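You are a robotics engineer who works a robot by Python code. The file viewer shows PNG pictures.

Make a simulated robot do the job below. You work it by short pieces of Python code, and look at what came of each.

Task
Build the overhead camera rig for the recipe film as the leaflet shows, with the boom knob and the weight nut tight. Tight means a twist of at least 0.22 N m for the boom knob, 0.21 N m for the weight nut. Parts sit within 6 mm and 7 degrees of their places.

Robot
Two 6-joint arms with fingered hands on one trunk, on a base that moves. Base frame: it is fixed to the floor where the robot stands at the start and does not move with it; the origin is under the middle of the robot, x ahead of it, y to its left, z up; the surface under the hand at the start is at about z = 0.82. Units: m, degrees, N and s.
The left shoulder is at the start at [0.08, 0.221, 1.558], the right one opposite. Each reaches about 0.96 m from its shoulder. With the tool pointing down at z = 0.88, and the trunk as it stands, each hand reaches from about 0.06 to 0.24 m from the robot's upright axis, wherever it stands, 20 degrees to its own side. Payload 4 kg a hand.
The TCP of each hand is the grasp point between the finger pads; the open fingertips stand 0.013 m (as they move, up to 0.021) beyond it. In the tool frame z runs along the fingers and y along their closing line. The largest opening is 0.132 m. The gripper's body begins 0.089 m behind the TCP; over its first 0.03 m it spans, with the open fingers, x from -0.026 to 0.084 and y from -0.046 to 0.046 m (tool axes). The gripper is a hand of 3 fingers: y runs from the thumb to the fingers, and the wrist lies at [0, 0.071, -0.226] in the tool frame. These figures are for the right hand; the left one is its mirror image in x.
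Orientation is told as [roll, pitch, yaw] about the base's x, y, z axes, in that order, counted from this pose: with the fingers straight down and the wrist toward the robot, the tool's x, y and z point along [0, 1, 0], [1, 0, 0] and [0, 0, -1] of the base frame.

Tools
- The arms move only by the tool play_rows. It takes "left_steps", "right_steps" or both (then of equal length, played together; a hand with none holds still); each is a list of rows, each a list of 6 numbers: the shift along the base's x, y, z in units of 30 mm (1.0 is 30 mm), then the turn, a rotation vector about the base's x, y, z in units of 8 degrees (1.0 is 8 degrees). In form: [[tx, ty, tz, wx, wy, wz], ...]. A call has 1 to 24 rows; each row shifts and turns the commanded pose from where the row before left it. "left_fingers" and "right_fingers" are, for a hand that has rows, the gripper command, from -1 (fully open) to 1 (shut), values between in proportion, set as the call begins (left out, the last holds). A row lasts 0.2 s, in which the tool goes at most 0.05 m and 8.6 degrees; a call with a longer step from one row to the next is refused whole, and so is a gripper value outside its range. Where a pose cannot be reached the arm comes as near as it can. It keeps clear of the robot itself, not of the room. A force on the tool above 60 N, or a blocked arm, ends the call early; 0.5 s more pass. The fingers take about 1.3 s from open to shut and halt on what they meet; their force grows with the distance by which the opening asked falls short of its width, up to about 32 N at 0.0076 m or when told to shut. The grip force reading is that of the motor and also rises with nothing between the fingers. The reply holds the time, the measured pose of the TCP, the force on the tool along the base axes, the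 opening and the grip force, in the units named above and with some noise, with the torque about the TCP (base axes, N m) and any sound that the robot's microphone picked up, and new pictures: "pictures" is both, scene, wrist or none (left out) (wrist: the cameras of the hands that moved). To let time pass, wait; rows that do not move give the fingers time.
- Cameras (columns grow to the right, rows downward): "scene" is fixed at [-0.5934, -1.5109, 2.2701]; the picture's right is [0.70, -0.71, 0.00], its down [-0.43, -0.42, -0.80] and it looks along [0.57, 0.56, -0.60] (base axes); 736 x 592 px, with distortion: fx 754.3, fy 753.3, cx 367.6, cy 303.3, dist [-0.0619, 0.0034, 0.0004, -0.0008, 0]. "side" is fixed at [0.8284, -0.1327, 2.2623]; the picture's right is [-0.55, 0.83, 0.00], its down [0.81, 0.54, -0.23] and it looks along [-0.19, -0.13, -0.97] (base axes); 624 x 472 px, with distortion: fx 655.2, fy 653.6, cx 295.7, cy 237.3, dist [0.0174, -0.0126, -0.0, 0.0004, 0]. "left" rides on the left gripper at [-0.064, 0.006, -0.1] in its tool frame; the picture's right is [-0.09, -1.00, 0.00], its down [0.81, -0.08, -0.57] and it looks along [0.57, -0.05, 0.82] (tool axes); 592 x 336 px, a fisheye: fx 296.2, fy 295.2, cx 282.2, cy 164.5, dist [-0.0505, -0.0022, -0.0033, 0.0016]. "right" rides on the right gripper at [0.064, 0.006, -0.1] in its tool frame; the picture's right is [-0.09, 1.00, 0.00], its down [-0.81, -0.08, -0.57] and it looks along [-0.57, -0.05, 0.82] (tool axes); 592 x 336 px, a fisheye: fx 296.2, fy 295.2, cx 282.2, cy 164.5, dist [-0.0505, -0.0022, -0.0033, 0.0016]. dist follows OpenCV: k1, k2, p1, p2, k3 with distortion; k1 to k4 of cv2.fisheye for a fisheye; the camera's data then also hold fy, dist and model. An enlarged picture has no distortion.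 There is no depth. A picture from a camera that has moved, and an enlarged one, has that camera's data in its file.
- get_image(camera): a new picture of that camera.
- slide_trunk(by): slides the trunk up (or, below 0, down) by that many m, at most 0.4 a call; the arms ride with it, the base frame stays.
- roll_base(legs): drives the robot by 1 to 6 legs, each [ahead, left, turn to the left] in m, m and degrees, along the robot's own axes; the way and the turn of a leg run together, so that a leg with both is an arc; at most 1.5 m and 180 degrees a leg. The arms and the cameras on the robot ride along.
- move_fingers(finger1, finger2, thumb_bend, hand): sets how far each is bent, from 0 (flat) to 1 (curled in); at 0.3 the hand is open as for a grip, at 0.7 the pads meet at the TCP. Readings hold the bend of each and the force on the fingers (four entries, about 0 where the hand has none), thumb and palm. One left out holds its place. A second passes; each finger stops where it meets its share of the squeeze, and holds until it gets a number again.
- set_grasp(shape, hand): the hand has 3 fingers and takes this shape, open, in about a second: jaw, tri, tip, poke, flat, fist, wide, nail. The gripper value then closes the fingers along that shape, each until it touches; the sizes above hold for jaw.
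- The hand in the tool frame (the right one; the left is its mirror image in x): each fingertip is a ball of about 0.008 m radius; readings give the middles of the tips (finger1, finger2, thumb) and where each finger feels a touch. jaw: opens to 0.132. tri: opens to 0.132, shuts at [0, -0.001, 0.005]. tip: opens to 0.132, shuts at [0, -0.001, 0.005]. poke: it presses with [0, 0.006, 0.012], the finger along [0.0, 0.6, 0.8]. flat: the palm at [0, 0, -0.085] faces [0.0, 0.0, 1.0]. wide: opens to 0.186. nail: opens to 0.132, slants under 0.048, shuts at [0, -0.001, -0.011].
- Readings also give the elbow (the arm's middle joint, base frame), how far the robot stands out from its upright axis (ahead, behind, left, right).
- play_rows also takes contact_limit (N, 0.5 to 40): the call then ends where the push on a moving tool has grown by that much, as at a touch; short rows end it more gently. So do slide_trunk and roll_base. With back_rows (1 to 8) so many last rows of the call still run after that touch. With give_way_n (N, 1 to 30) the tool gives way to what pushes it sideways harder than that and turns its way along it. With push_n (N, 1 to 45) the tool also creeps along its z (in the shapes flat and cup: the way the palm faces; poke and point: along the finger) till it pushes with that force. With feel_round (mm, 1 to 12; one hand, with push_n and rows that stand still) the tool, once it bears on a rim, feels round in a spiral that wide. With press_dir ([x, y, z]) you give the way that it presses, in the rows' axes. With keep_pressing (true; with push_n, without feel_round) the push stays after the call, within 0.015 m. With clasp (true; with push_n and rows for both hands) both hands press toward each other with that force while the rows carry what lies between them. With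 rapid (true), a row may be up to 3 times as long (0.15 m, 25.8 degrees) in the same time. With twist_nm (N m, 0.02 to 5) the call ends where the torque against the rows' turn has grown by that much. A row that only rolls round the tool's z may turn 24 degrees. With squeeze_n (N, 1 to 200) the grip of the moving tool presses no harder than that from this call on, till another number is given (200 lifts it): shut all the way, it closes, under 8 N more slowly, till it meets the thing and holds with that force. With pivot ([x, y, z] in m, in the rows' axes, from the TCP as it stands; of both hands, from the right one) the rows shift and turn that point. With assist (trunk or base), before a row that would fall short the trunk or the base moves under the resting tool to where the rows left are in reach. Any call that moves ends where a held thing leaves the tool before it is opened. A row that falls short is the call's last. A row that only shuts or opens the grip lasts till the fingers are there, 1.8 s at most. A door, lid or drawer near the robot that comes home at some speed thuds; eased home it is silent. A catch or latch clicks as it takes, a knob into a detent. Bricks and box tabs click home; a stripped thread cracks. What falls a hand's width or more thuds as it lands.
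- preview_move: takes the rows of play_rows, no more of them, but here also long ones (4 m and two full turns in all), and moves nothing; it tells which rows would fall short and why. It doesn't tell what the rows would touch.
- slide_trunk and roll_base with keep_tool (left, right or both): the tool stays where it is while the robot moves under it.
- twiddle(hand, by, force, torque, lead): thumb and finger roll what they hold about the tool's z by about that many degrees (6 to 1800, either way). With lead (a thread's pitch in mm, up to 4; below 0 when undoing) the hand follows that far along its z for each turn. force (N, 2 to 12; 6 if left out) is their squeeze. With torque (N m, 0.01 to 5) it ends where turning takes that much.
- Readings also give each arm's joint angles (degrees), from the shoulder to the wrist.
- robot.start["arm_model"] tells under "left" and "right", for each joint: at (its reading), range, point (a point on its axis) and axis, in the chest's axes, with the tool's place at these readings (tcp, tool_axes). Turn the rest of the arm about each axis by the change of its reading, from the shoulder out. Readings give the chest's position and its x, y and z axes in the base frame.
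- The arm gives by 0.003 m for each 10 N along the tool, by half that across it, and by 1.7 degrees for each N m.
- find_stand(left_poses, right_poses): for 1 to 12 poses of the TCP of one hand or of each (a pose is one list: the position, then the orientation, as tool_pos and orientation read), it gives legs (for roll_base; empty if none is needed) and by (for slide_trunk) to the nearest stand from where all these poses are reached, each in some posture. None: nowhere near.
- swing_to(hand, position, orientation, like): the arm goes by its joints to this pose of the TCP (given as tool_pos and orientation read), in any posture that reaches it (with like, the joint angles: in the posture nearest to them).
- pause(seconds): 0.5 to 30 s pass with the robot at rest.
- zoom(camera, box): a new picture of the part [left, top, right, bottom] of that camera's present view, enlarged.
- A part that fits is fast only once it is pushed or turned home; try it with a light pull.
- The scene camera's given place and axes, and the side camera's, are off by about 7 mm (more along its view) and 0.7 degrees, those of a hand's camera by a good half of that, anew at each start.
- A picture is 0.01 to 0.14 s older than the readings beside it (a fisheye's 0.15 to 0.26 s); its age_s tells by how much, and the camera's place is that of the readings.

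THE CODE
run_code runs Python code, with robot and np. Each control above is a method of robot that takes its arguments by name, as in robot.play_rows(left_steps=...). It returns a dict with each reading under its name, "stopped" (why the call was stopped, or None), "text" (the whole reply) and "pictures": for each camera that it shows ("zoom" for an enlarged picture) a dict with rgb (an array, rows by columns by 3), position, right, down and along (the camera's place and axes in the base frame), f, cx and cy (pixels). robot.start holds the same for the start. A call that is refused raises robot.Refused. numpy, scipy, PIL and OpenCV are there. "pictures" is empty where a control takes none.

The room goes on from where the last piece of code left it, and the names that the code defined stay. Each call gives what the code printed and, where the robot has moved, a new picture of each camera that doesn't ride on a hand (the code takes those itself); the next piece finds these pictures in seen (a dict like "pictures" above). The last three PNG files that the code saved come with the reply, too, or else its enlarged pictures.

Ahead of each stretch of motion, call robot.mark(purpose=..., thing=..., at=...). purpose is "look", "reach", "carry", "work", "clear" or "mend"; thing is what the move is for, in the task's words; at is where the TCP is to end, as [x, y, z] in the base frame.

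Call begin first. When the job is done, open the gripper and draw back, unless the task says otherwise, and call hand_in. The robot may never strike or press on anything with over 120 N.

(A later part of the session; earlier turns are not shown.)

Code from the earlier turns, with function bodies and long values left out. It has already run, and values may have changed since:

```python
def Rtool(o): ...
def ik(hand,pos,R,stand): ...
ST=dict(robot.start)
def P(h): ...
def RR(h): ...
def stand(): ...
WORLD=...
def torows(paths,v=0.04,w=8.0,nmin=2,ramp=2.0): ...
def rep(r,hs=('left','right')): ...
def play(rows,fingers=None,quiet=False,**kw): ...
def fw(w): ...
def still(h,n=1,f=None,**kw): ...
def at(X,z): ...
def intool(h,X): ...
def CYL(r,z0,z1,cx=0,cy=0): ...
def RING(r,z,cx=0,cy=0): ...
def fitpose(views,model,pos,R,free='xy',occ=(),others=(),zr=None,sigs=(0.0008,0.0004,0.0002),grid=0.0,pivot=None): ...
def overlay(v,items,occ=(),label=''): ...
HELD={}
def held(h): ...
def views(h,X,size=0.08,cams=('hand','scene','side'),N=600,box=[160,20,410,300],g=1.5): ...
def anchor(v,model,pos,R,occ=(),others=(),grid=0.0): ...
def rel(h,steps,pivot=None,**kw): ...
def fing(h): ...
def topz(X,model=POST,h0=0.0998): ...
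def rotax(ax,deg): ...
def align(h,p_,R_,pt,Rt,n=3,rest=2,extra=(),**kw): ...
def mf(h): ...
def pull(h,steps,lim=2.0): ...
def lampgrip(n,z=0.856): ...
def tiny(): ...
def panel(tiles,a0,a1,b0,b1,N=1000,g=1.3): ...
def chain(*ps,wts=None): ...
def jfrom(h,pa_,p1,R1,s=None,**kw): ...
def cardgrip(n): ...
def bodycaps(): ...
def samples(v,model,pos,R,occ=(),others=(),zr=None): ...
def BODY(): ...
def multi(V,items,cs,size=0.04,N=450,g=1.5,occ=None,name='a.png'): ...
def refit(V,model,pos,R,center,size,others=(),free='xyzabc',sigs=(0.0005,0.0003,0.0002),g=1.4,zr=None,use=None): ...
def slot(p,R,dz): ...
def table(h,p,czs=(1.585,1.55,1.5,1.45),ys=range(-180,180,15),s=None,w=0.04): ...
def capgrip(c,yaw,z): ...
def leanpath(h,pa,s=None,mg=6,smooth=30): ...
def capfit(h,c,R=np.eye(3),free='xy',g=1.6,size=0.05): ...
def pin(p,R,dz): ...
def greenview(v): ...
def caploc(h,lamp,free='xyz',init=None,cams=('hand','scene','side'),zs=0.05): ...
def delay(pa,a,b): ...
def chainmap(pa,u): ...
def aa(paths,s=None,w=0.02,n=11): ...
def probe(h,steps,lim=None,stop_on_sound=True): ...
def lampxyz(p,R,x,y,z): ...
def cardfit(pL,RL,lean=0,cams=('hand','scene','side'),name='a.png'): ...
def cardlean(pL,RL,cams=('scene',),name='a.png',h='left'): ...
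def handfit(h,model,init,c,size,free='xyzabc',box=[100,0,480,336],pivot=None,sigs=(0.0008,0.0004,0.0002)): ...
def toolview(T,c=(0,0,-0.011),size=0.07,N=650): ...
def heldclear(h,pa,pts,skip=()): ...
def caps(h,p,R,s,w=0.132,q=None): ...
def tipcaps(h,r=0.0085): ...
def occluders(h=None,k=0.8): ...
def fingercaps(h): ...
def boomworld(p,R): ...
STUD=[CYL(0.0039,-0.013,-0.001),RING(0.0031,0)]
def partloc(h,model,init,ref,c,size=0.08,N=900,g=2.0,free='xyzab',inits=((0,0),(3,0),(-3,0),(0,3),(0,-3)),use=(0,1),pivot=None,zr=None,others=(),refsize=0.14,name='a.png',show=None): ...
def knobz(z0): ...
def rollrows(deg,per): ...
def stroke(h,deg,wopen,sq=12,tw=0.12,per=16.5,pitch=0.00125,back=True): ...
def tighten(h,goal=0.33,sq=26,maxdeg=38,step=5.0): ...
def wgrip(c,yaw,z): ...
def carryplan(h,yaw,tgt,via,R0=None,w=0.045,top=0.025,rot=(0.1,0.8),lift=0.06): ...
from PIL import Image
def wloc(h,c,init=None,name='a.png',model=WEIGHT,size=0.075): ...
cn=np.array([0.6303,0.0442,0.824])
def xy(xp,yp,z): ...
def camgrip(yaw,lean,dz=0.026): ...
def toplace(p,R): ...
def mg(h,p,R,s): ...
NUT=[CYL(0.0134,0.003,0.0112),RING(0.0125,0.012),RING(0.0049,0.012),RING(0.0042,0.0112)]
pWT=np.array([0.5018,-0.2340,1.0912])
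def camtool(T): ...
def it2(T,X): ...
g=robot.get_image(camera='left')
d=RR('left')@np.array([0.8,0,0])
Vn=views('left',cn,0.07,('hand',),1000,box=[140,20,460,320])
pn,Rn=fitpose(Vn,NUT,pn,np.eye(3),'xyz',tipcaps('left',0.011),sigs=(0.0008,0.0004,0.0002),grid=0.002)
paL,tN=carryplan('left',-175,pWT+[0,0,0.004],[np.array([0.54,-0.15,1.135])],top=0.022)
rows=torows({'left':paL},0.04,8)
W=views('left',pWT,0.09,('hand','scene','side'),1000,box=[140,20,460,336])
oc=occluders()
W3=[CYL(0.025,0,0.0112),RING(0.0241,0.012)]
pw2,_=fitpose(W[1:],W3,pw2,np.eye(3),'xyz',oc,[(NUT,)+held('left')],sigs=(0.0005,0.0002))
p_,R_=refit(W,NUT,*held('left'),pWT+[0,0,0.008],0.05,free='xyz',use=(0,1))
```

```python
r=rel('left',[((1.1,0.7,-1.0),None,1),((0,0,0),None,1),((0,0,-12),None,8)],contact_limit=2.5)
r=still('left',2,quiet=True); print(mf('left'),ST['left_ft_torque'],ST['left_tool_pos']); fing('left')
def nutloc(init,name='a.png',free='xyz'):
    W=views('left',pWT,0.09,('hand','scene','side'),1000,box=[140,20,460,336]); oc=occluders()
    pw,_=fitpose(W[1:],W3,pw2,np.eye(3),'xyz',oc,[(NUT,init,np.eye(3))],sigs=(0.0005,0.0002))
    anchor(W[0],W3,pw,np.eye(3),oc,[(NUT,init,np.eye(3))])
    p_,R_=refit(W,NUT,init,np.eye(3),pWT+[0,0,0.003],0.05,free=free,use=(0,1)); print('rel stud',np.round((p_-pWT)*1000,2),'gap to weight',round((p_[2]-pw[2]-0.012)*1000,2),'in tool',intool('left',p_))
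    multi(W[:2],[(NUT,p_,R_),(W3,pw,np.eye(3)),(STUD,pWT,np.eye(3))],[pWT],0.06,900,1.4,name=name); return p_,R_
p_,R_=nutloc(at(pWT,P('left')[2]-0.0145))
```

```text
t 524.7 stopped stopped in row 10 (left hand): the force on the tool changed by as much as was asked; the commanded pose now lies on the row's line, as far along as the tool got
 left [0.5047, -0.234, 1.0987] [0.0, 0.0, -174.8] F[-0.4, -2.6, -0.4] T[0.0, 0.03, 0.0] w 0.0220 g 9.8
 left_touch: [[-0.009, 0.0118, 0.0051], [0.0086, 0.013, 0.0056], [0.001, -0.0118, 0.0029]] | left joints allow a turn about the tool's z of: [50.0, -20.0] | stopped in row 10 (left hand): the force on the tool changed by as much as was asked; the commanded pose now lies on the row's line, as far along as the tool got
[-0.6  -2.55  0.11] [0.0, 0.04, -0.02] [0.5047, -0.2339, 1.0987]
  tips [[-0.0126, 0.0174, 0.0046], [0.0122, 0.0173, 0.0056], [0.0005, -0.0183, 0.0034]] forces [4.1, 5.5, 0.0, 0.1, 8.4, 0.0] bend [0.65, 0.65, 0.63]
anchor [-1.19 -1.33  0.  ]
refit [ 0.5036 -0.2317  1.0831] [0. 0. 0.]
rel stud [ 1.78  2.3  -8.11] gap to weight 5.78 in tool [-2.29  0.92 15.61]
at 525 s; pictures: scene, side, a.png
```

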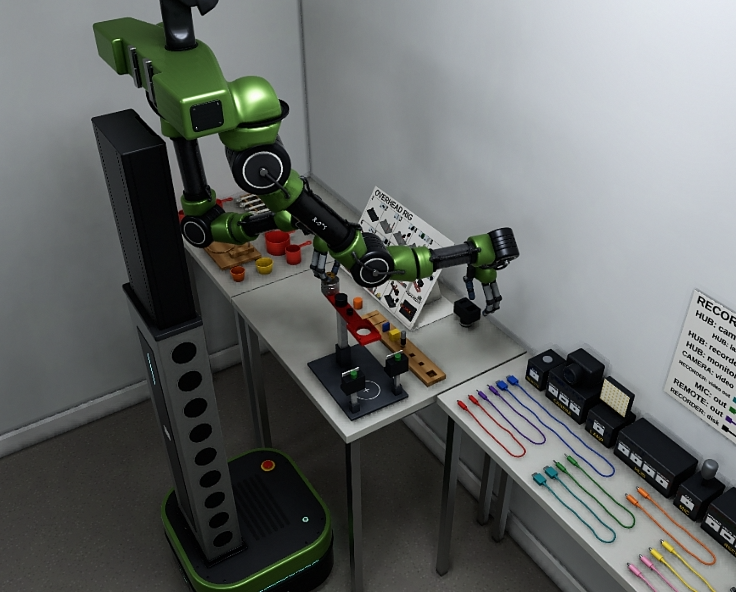

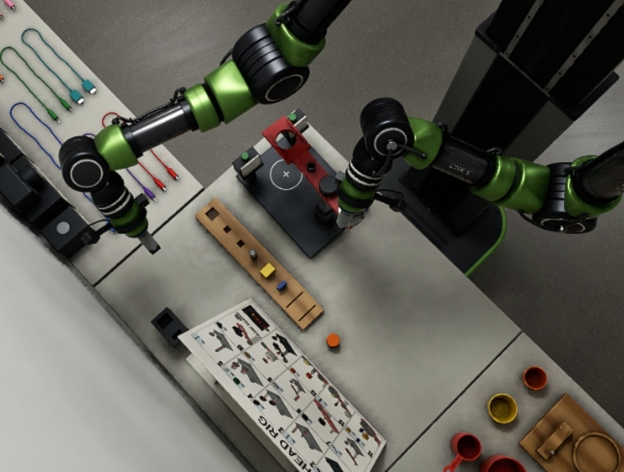

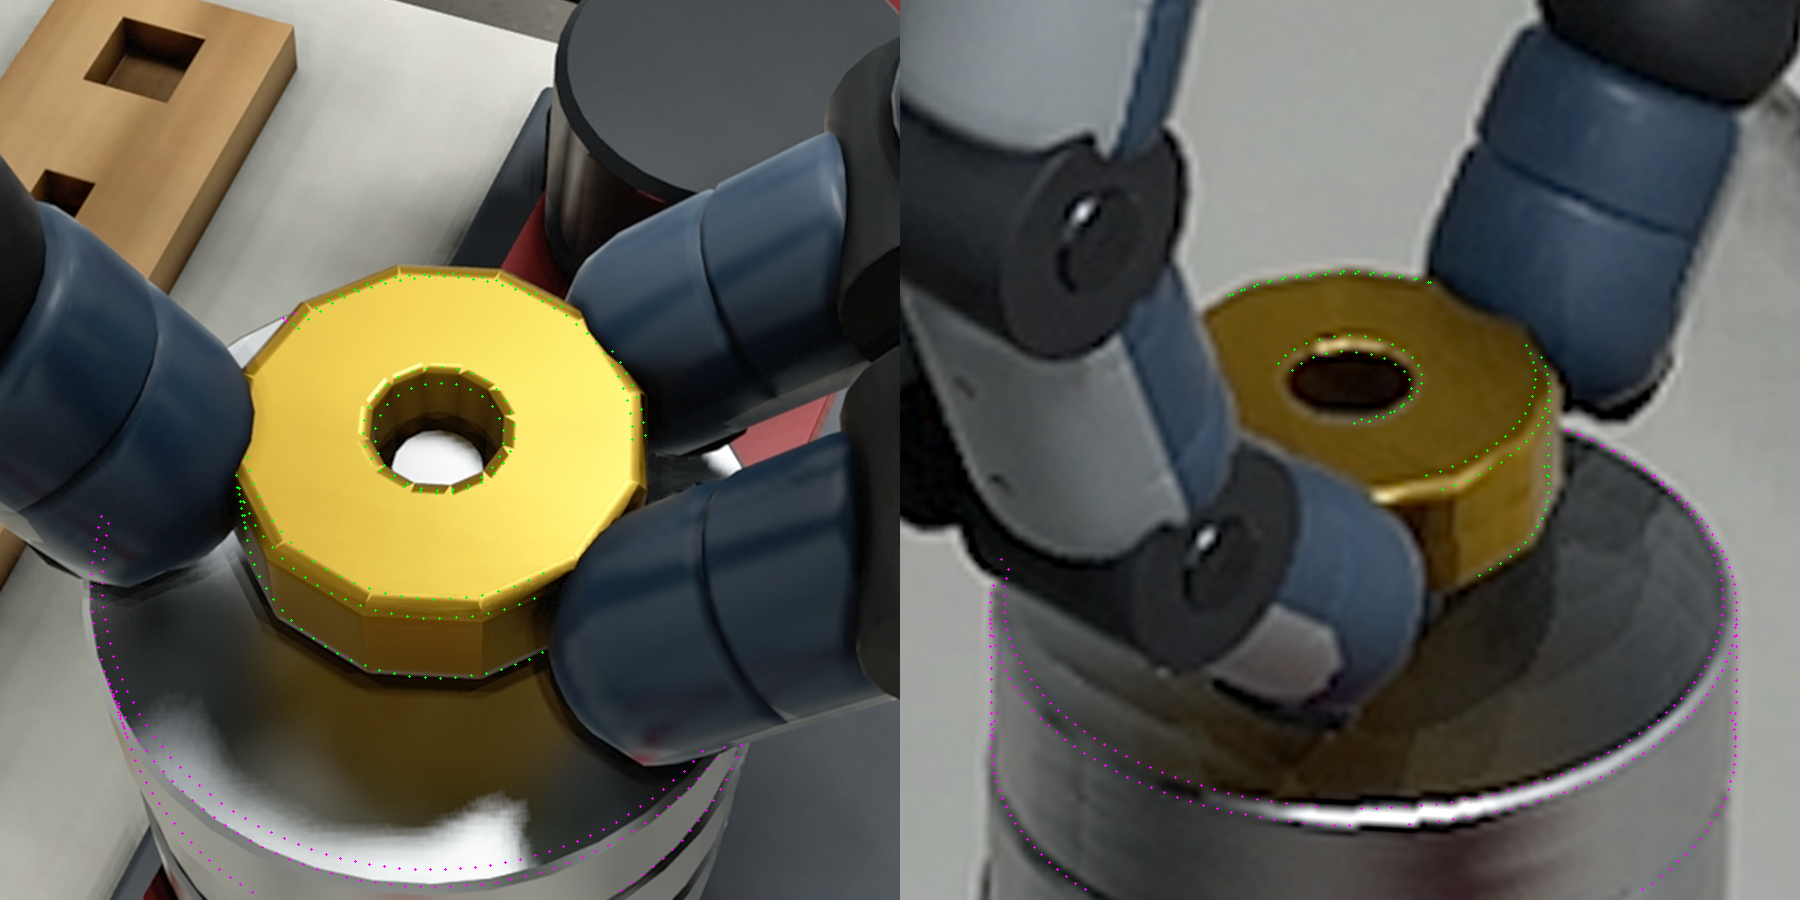

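```python
r=rel('left',[((-0.15,-0.6,0),None,1),((0,0,0),None,2)],quiet=True); print(mf('left'))
probe('left',[-0.6,-0.6,-0.6],lim=1.5)
```

```text
[-0.89 -1.35  0.92]
dz -0.6 z 1.0986 F [-0.47 -0.04  0.75] g 10.1  []
dz -0.6 z 1.0985 F [-0.13  0.49  3.07] g 9.9  []
at 527 s; pictures: scene, side
```

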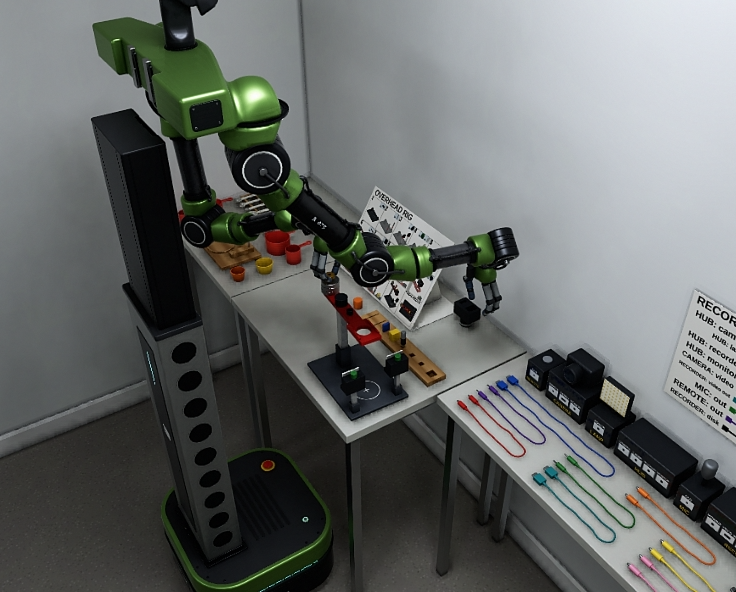

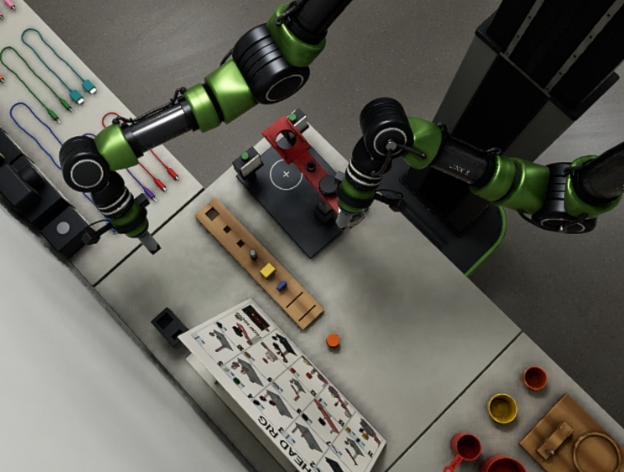

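```python
pN=P('left').copy(); s0=stand()
def window(s,h='left',p=pN,y0=165):
    ok=lambda y:(lambda q,m,D:q is not None and m>1.5 and D<0.705)(*ik(h,p,Rtool([0,0,y]),s))
    if not ok(y0): return None
    def run(sg):
        y=y0; q0=ik(h,p,Rtool([0,0,y]),s)[0]
        while abs(y-y0)<340 and ok(y+sg*2):
            q=ik(h,p,Rtool([0,0,y+sg*2]),s)[0]
            if np.abs(q-q0).max()>40: break
            y+=sg*2; q0=q
        return y
    return run(-1),run(1)
print(s0,window(s0))
for hd in(-12,0,12,24,36):
  for dx,dy in((0,0),(-0.05,0),(0,0.05),(0,0.1),(-0.05,0.1)):
    s=(s0[0]+dx,s0[1]+dy,hd,1.585); o=[]
    for lean in(12,20):
        p,R=camgrip(-102.2,lean); 
        for cz in(1.585,1.5):
            q,m,D=ik('right',p,R,(*s[:3],cz)); o.append(round(m) if q is not None and D<0.705 else None)
    print(hd,dx,dy,window(s),o)
```

```text
(np.float64(0.1875278221239842), np.float64(-0.11654991188507756), np.float64(-12.362875757385297), 1.5862) (131, 207)
-12 0 0 (131, 207) [None, None, None, None]
-12 -0.05 0 (137, 215) [None, None, None, None]
-12 0 0.05 (127, 205) [None, None, None, None]
-12 0 0.1 (125, 207) [None, None, None, None]
-12 -0.05 0.1 (129, 215) [None, None, None, None]
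0 0 0 (135, 213) [None, 13, None, 23]
0 -0.05 0 (139, 221) [None, None, None, None]
0 0 0.05 (131, 213) [None, None, None, 17]
0 0 0.1 (129, 215) [None, None, None, 9]
0 -0.05 0.1 (133, 223) [None, None, None, None]
12 0 0 (139, 219) [None, 28, 9, 37]
12 -0.05 0 (143, 227) [None, 9, None, 18]
12 0 0.05 (135, 221) [None, 21, None, 30]
12 0 0.1 (131, 223) [None, 12, None, 21]
12 -0.05 0.1 (137, 233) [None, None, None, None]
24 0 0 (143, 227) [10, 30, 18, 35]
24 -0.05 0 (147, 237) [None, 20, None, 29]
24 0 0.05 (139, 229) [None, 29, 10, 32]
24 0 0.1 (135, 233) [None, 19, None, 28]
24 -0.05 0.1 (139, 247) [None, None, None, 11]
36 0 0 (147, 237) [15, 26, 22, 30]
36 -0.05 0 (151, 245) [None, 25, None, 34]
36 0 0.05 (143, 237) [None, 24, 12, 28]
36 0 0.1 (141, 243) [None, 21, None, 27]
36 -0.05 0.1 (143, 251) [None, None, None, 14]
at 527 s; pictures: none, as the robot has not moved
```

```python
robot.mark(purpose='work',thing='weight nut',at=(P('left')-[0,0,0.004]).tolist())
r=play({'left':np.vstack([rollrows(-52,13),np.zeros((1,6))])},twist_nm=0.12); fing('left')
if not r['stopped']:
    r=play({'left':np.vstack([np.zeros((2,6)),rollrows(71,18),[[0,0,0.0002/0.03,0,0,0]]])},fingers={'left':fw(0.034)}); fing('left')
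    p_,R_=nutloc(at(pWT,1.0835))
```

```text
t 528.8 stopped None
 left [0.5047, -0.2347, 1.0986] [-0.1, 0.1, 133.4] F[-2.5, -1.6, 0.5] T[0.02, -0.01, 0.0] w 0.0226 g 10.1
 left_touch: [[-0.009, 0.0118, 0.0053], [0.0081, 0.0129, 0.0035], [0.0004, -0.0123, 0.003]] | left joints allow a turn about the tool's z of: [0.0, -70.0]
  tips [[-0.0126, 0.0174, 0.0046], [0.0129, 0.0168, 0.0044], [0.0005, -0.0183, 0.0034]] forces [4.2, 5.7, 0.0, 0.0, 9.4, 0.1] bend [0.65, 0.65, 0.63]
t 531.3 stopped None
 left [0.504, -0.2348, 1.0985] [0.1, -0.2, -155.6] F[-0.9, 1.1, -0.9] T[-0.03, 0.02, -0.01] w 0.0337 g 0.0
 left joints allow a turn about the tool's z of: [70.0, 0.0]
  tips [[-0.0121, 0.0251, 0.0062], [0.0117, 0.0255, 0.0045], [-0.0005, -0.025, 0.0039]] forces [0.1, 0.1, 0.0, 0.0, 0.0, 0.0] bend [0.59, 0.6, 0.6]
anchor [-0.25  0.36  0.  ]
refit [ 0.5029 -0.2338  1.0842] [0. 0. 0.]
rel stud [ 1.05  0.19 -7.  ] gap to weight 5.95 in tool [-1.4   0.59 14.3 ]
at 531 s; pictures: scene, side, a.png
```

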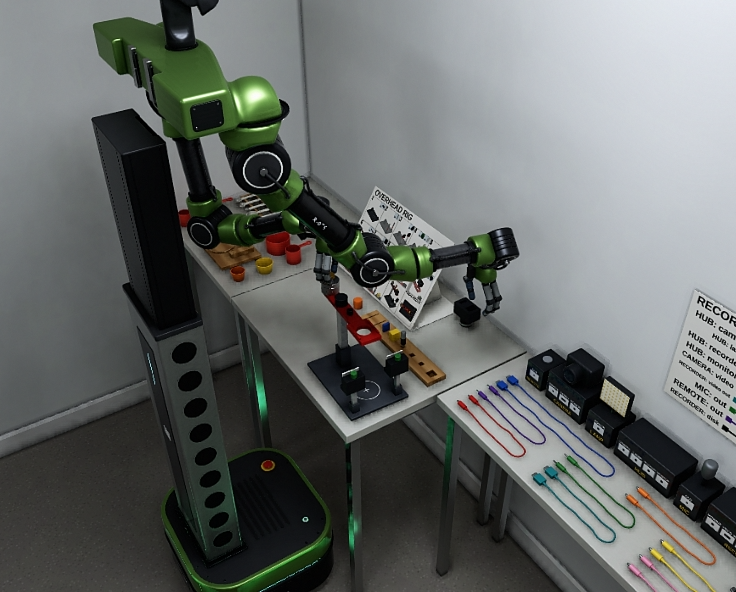

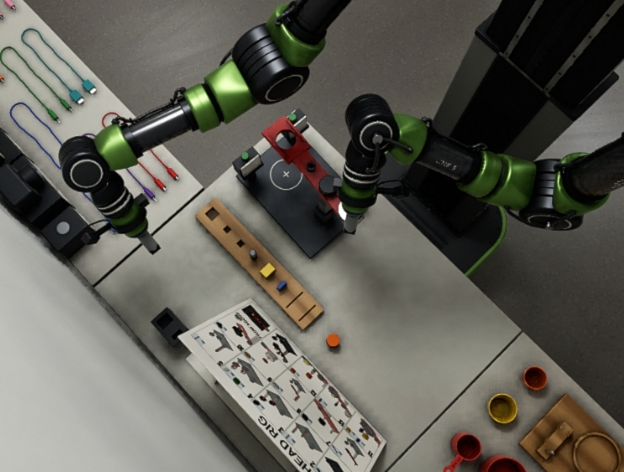

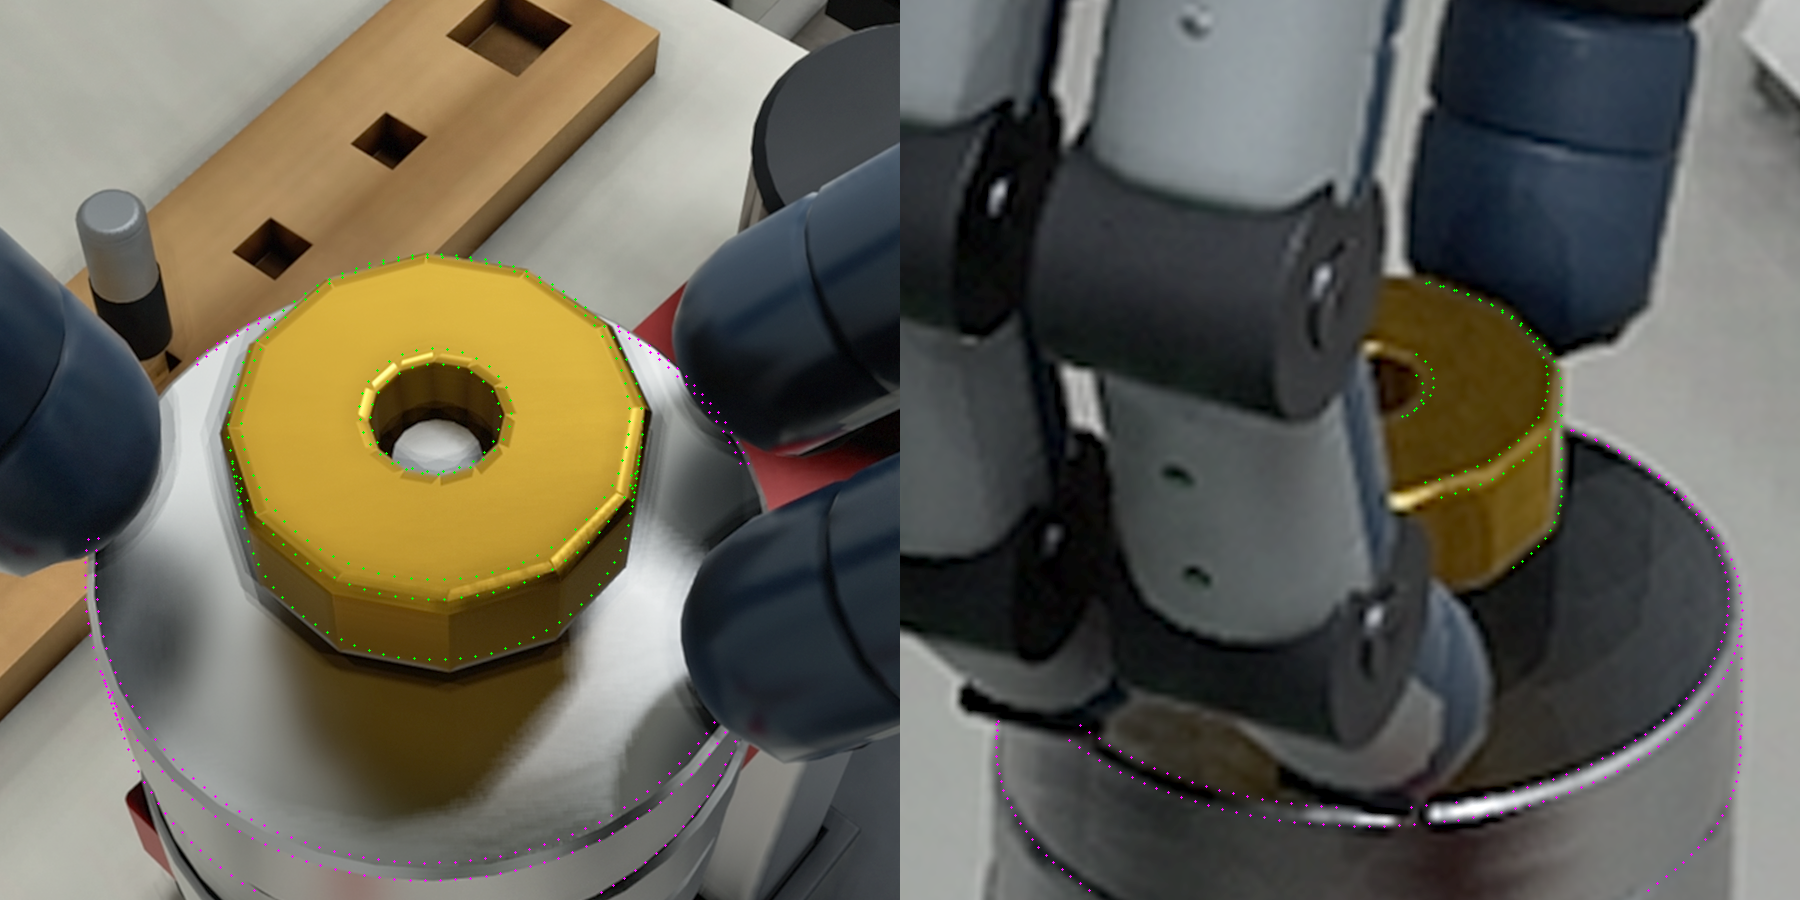

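```python
def nstroke(h,deg,wopen,sq=12,tw=0.12,per=18,dz=0.00025,shift=(0,0)):
    y0=ST[h+'_orientation'][2]
    r=play({h:np.array([[shift[0]/30,shift[1]/30,0,0,0,0]])},fingers={h:1},squeeze_n=sq,quiet=True); g=ST[h+'_grip_force']; tp=ST[h+'_fingertips']; F0=ST[h+'_force']
    r=play({h:rollrows(-deg,per)},twist_nm=tw,quiet=True); dy=(y0-ST[h+'_orientation'][2])%360
    print('t %.1f z %.4f yaw0 %.1f turned %.0f g %.0f/%.0f F0 %s F %s Tz %.2f tips %s %s'%(r['t'],ST[h+'_tool_pos'][2],y0,dy,g,ST[h+'_grip_force'],F0,ST[h+'_force'],ST[h+'_ft_torque'][2],[round(t[1]*1000,1) for t in tp],r['stopped'] or ''),[l for l in r['text'].split('\n') if 'heard' in l])
    if r['stopped']: return dy,True
    r=play({h:np.vstack([np.zeros((1,6)),rollrows(deg,per+6),[[0,0,-dz/0.03,0,0,0]]])},fingers={h:fw(wopen)},quiet=True)
    return dy,bool(r['stopped'])
tot=52
for i in range(5):
    dy,st=nstroke('left',71,0.034,shift=(-0.3,-0.2) if i==0 else (0,0)); tot+=dy
    if st: break
print(tot); p_,R_=nutloc(at(pWT,1.0842-(tot-52)/360*0.00125))
```

```text
t 534.1 z 1.0982 yaw0 -155.6 turned 71 g 8/12 F0 [0.1, -0.5, 1.2] F [-1.2, -3.7, 0.2] Tz 0.03 tips [16.4, 16.0, -18.1]  []
t 539.4 z 1.0980 yaw0 -155.6 turned 71 g 12/13 F0 [0.2, -0.4, -0.5] F [0.5, 0.9, 0.7] Tz 0.02 tips [15.7, 18.3, -19.2]  []
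t 544.5 z 1.0967 yaw0 -155.6 turned 71 g 8/12 F0 [0.6, -1.0, -1.3] F [-3.1, -4.9, 0.7] Tz 0.03 tips [18.8, 15.7, -18.1]  []
t 550.3 z 1.0969 yaw0 -155.6 turned 71 g 8/12 F0 [1.1, 0.2, -0.4] F [-2.5, -4.9, 0.5] Tz 0.03 tips [19.4, 16.7, -18.9]  []
t 555.8 z 1.0959 yaw0 -155.6 turned 71 g 9/12 F0 [-0.2, -0.5, 0.2] F [-3.0, -4.3, 0.8] Tz -0.01 tips [18.9, 17.8, -16.8]  []
407.5000000000001
anchor [ 0.09 -0.65  0.  ]
refit [ 0.5024 -0.2339  1.0831] [0. 0. 0.]
rel stud [ 0.6   0.13 -8.1 ] gap to weight 4.86 in tool [-0.11  2.28 14.7 ]
at 559 s; pictures: scene, side, a.png
```

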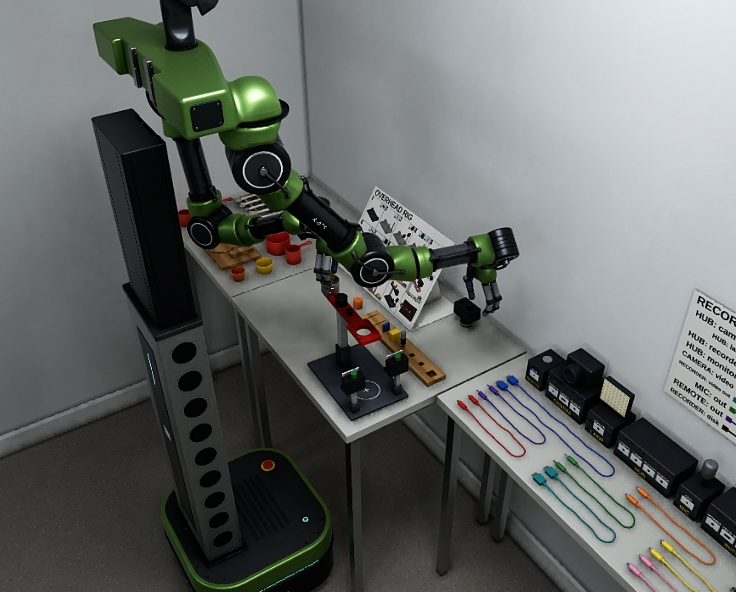

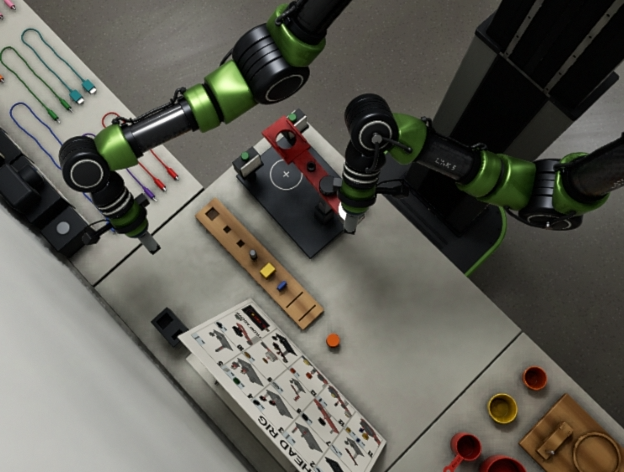

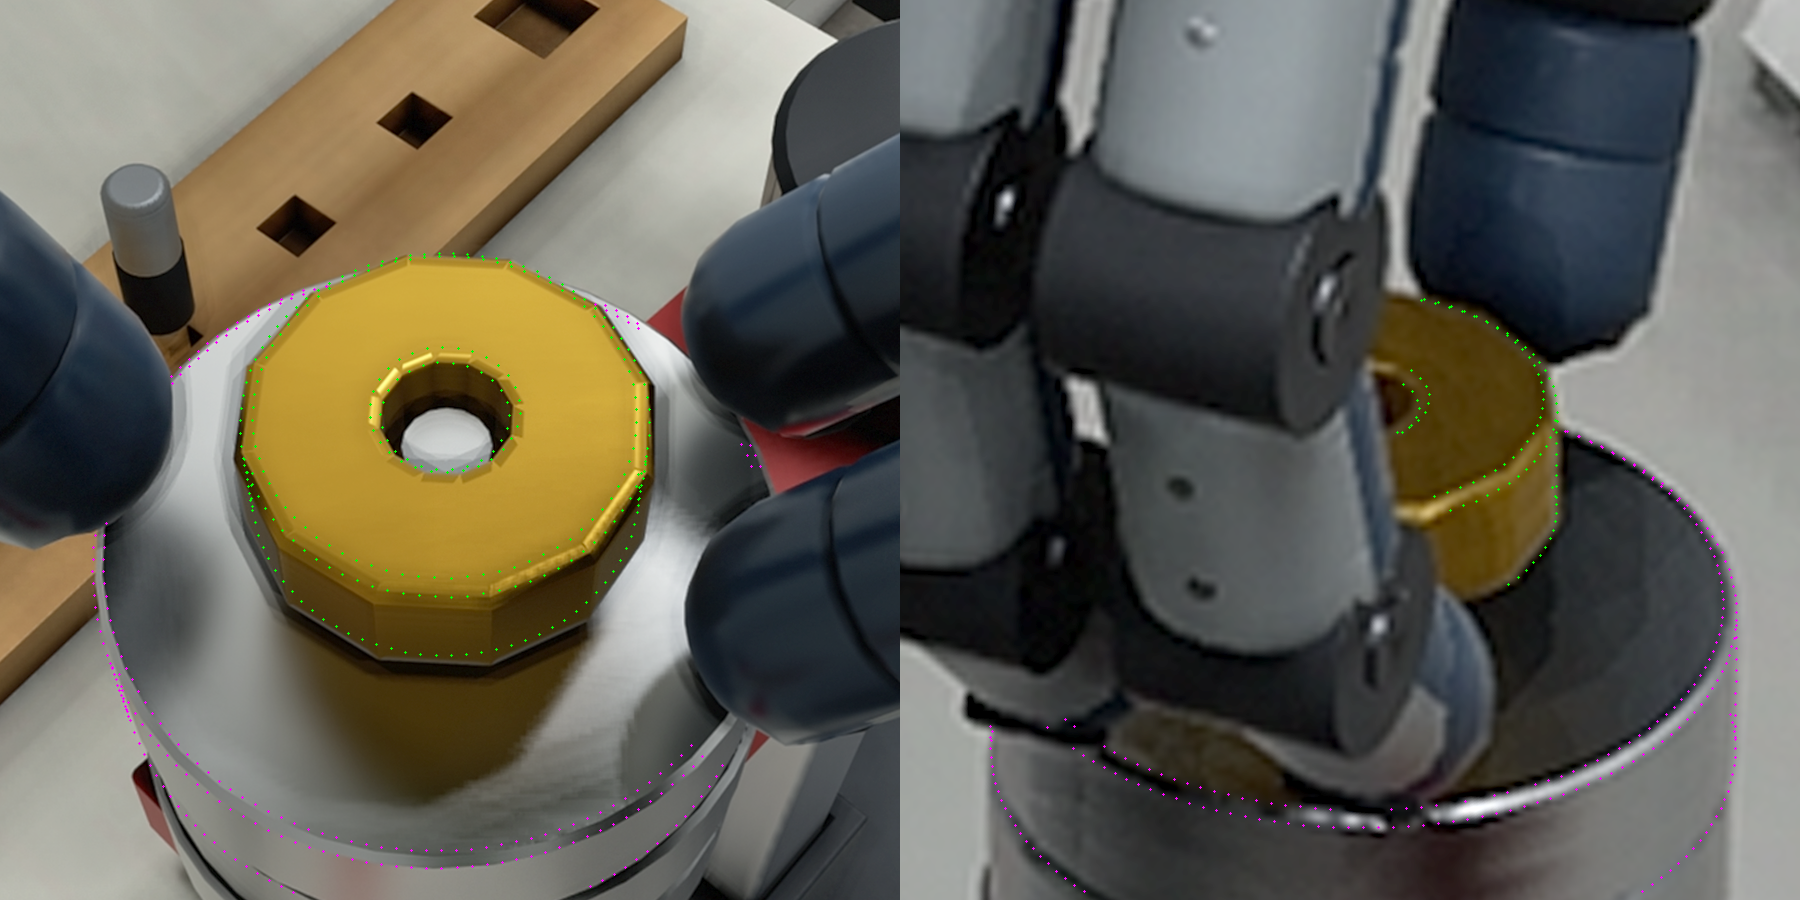

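```python
for i in range(6):
    dy,st=nstroke('left',71,0.035,shift=(-1.2,-0.7) if i==0 else (0,0),dz=0.00022); tot+=dy
    if st: break
print(tot); p_,R_=nutloc(at(pWT,1.0842-(tot-52)/360*0.0012))
```

```text
t 561.1 z 1.0968 yaw0 -155.6 turned 71 g 2/12 F0 [-0.3, -0.8, 1.0] F [-0.5, -1.0, 0.0] Tz 0.05 tips [17.9, 16.2, -20.7]  []
t 566.6 z 1.0962 yaw0 -155.6 turned 71 g 8/12 F0 [0.5, -0.2, 0.2] F [-2.9, -2.2, 0.1] Tz -0.01 tips [17.6, 15.0, -20.2]  []
t 571.8 z 1.0960 yaw0 -155.4 turned 71 g 12/12 F0 [-0.2, 0.6, 0.7] F [-1.9, -2.5, -0.4] Tz 0.03 tips [17.8, 15.5, -20.8]  []
t 577.4 z 1.0964 yaw0 -155.6 turned 71 g 8/8 F0 [0.1, -0.7, 1.0] F [-0.2, -1.2, 1.1] Tz 0.03 tips [15.4, 16.1, -19.9]  []
t 582.9 z 1.0973 yaw0 -155.7 turned 71 g 9/12 F0 [0.9, 0.8, -0.3] F [-1.8, -1.4, 0.6] Tz 0.06 tips [17.7, 15.8, -19.4]  []
t 588.3 z 1.0955 yaw0 -155.5 turned 71 g 10/12 F0 [0.2, -0.7, 0.3] F [-3.2, -0.4, 0.4] Tz 0.03 tips [16.1, 13.5, -20.1]  []
833.1000000000001
anchor [ 0.21 -0.64  0.  ]
refit [ 0.5033 -0.234   1.0815] [0. 0. 0.]
rel stud [ 1.53  0.02 -9.66] gap to weight 3.31 in tool [-1.94 -0.93 14.06]
at 591 s; pictures: scene, side, a.png
```

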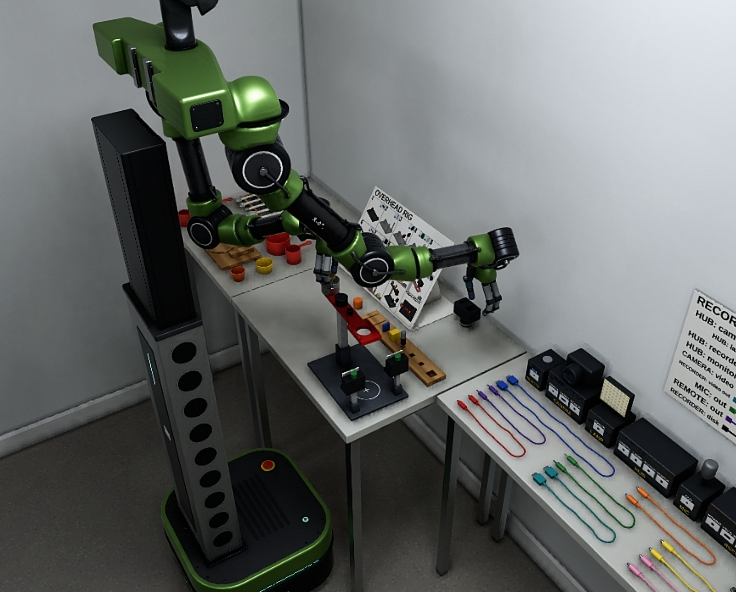

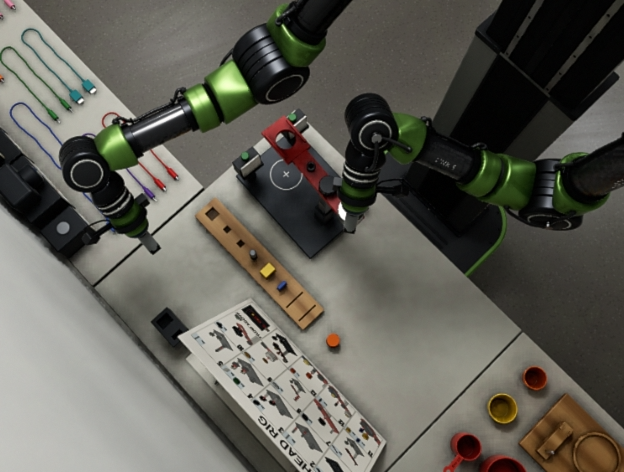

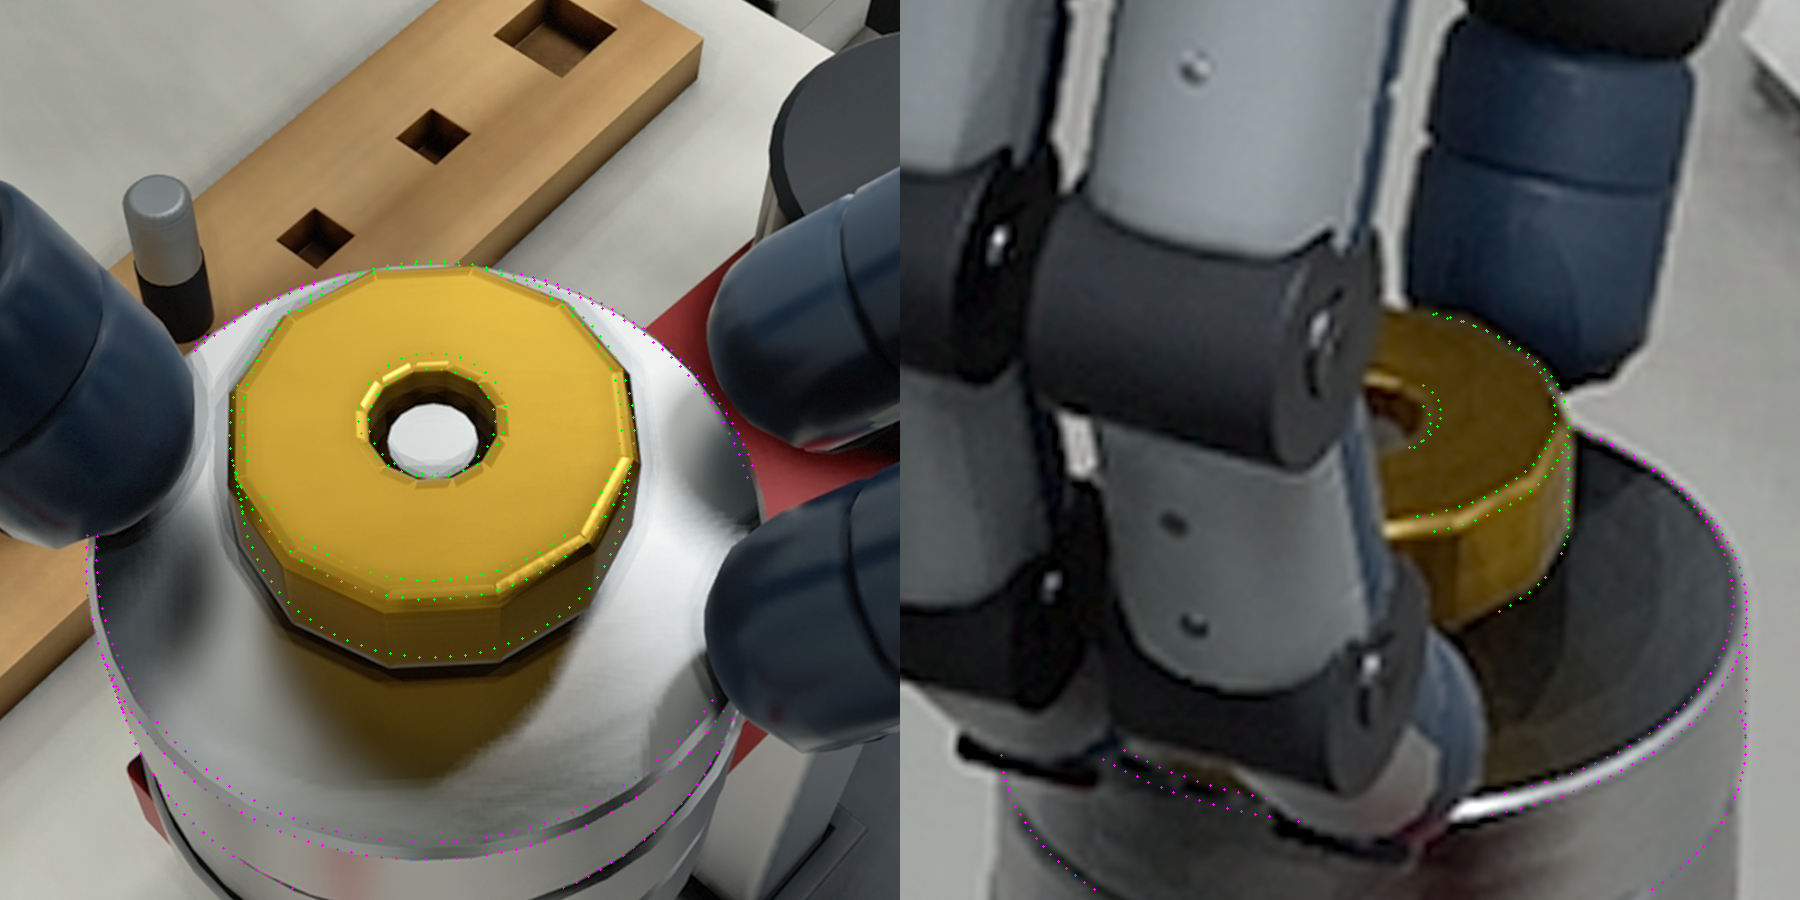

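```python
for i in range(7):
    dy,st=nstroke('left',71,0.035,shift=(-0.3,0.7) if i==0 else (0,0),dz=0.0002); tot+=dy
    if st: break
print(tot,ST['left_touch']); p_,R_=nutloc(at(pWT,1.0842-(tot-52)/360*0.00122))
```

```text
t 593.9 z 1.0943 yaw0 -155.6 turned 71 g 9/8 F0 [1.0, 0.5, -0.3] F [-0.7, -1.0, 1.1] Tz 0.04 tips [15.6, 14.7, -19.1]  []
t 599.5 z 1.0957 yaw0 -155.4 turned 71 g 12/13 F0 [0.2, 0.2, 0.2] F [-1.8, -3.6, -0.1] Tz 0.02 tips [16.4, 16.9, -19.3]  []
t 605.0 z 1.0949 yaw0 -155.8 turned 71 g 12/12 F0 [0.0, -0.3, 0.0] F [-0.8, -2.8, -0.3] Tz 0.01 tips [15.4, 14.7, -18.7]  []
t 610.4 z 1.0956 yaw0 -155.4 turned 71 g 7/12 F0 [0.0, -0.4, 0.2] F [-0.6, -0.1, 0.5] Tz -0.02 tips [16.3, 15.3, -21.1]  []
t 615.7 z 1.0941 yaw0 -155.6 turned 71 g 12/12 F0 [1.4, 1.4, 0.7] F [-0.3, -3.2, 0.2] Tz 0.05 tips [18.2, 17.1, -18.2]  []
t 620.7 z 1.0957 yaw0 -155.5 turned 71 g 5/12 F0 [0.2, 0.2, -0.3] F [-0.5, -0.5, -0.4] Tz 0.02 tips [15.8, 23.6, -22.0]  []
t 625.6 z 1.0936 yaw0 -155.4 turned 71 g 12/12 F0 [0.0, 0.0, 0.8] F [-0.2, 0.2, 0.3] Tz -0.02 tips [22.6, 24.1, -23.6]  []
1330.2 [[-0.0066, 0.0228, 0.0134], [0.0066, 0.024, 0.0154], [0.0043, -0.0248, 0.0138]]
anchor [0.32 0.08 0.  ]
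refit [ 0.5024 -0.2338  1.0801] [0. 0. 0.]
rel stud [  0.63   0.2  -11.08] gap to weight 1.85 in tool [-0.44  0.66 14.58]
at 628 s; pictures: scene, side, a.png
```

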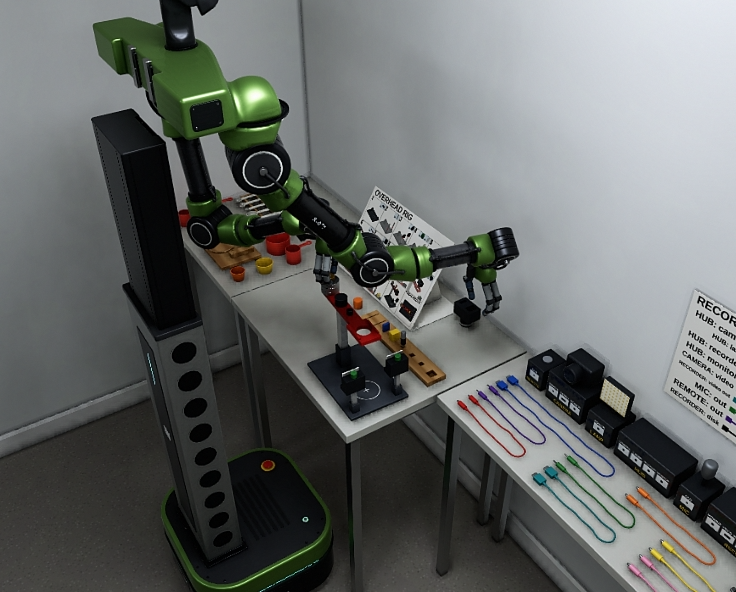

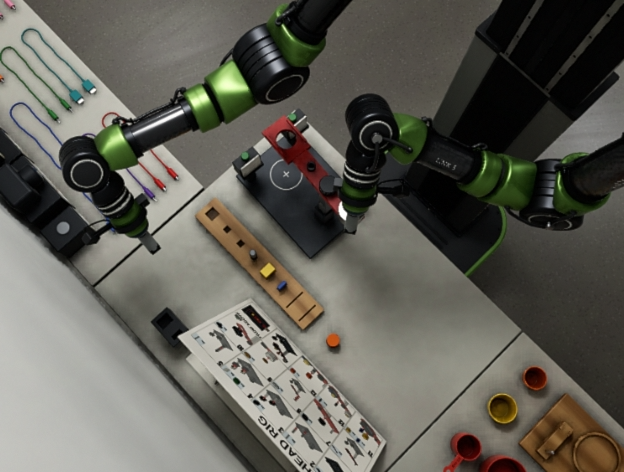

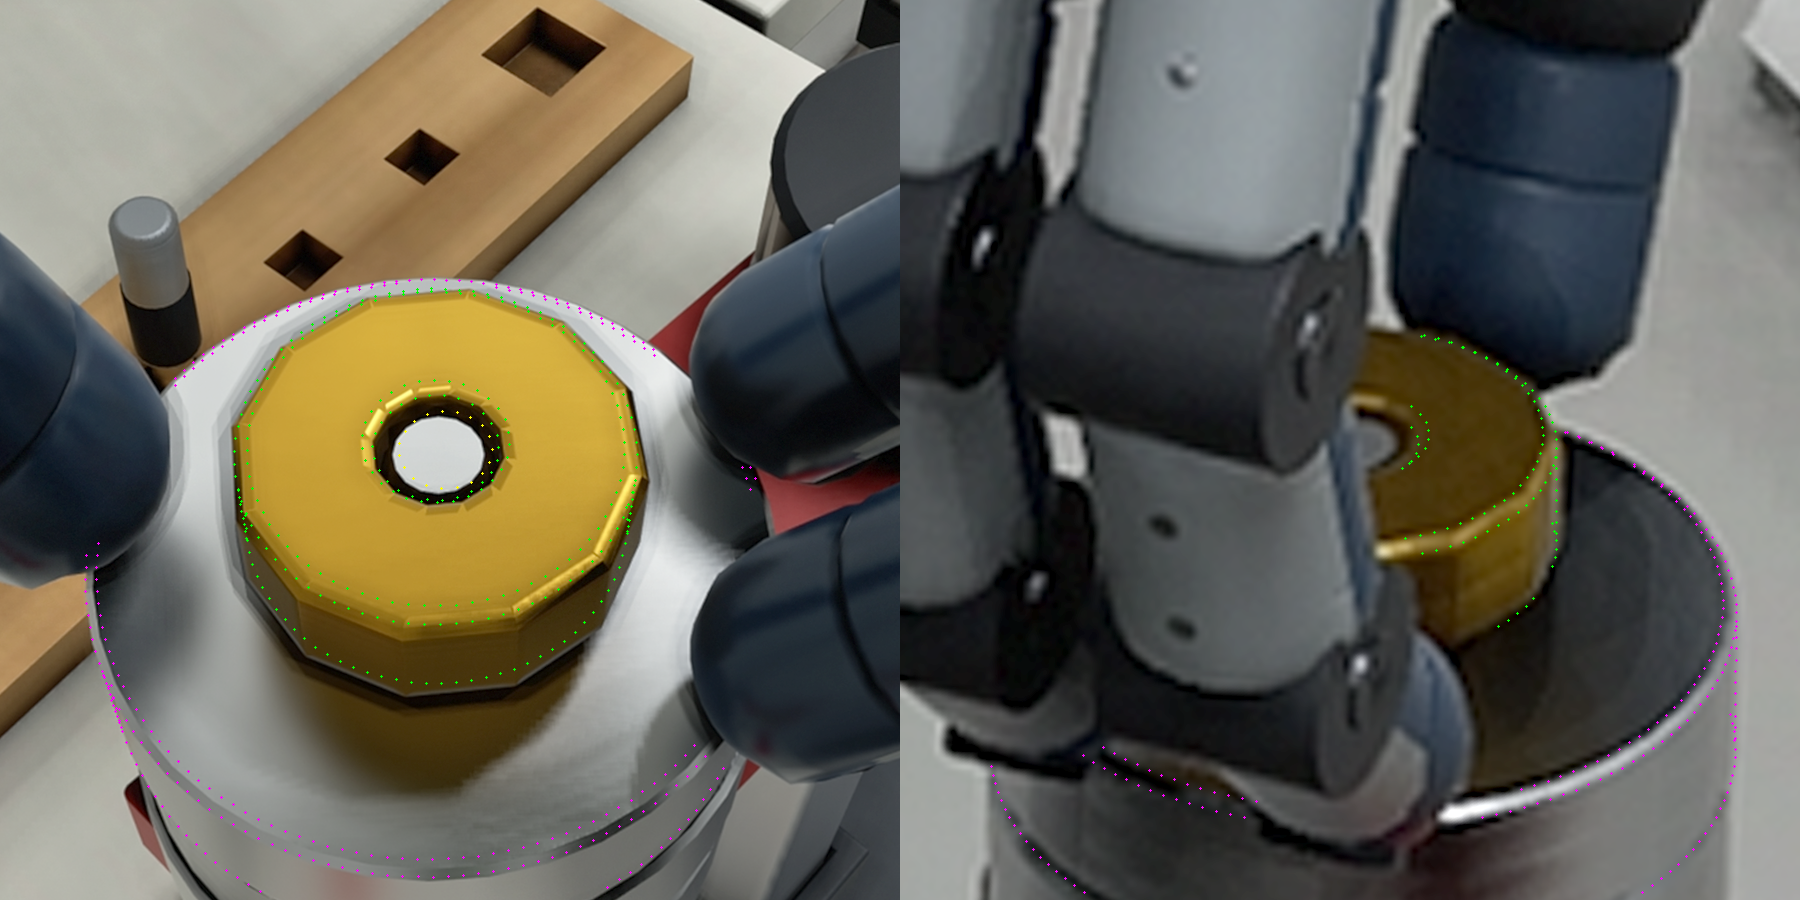

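```python
r=rel('left',[((0,0,0.9),None,1)],quiet=True); print(r.get('left_touch'))
for i in range(6):
    dy,st=nstroke('left',71,0.034,dz=0.0); tot+=dy
    if st or max(abs(t[1]) for t in ST['left_fingertips'])>0.03: break
print(tot); fing('left'); rep(ST if False else r,['left']); p_,R_=nutloc(at(pWT,1.0792))
```

```text
None
t 631.1 z 1.0953 yaw0 -155.5 turned 71 g 13/12 F0 [0.2, -1.3, 0.3] F [-1.1, -1.6, 0.3] Tz 0.03 tips [17.0, 16.4, -19.5]  []
t 636.7 z 1.0951 yaw0 -155.6 turned 71 g 9/12 F0 [0.1, 0.9, 0.0] F [-1.8, -1.1, 0.9] Tz 0.03 tips [15.8, 15.6, -19.2]  []
t 641.9 z 1.0953 yaw0 -155.4 turned 71 g 12/12 F0 [0.8, 0.1, 0.7] F [-1.1, -3.2, 0.1] Tz -0.01 tips [20.2, 16.5, -17.5]  []
t 647.5 z 1.0962 yaw0 -155.3 turned 71 g 10/12 F0 [-0.3, 0.7, 0.7] F [-0.2, -3.2, -0.2] Tz 0.16 tips [16.3, 17.4, -17.9]  []
t 652.6 z 1.0950 yaw0 -155.4 turned 33 g 9/12 F0 [1.2, -0.1, -0.1] F [-1.5, -2.4, 0.1] Tz -0.12 tips [18.1, 15.7, -18.6] stopped in row 4 (left hand): the torque grew by the amount asked; the commanded pose is now the measured one []
1646.3999999999999
  tips [[-0.0114, 0.0172, 0.0049], [0.0124, 0.0148, 0.0044], [0.0003, -0.0177, 0.0028]] forces [9.4, 6.8, 0.0, 0.0, 9.5, 0.0] bend [0.65, 0.66, 0.64]
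t 628.3 stopped None
 left [0.5034, -0.2342, 1.095] [-0.3, -0.6, 171.9] F[-1.5, -2.4, 0.1] T[-0.05, 0.0, -0.12] w 0.0199 g 12.3
 left joints allow a turn about the tool's z of: [70.0, 0.0]
anchor [-0.14  1.46  0.  ]
refit [ 0.5015 -0.2348  1.0803] [0. 0. 0.]
rel stud [ -0.3   -0.79 -10.93] gap to weight 2.11 in tool [ 0.93  1.64 14.74]
at 653 s; pictures: scene, side, a.png
```

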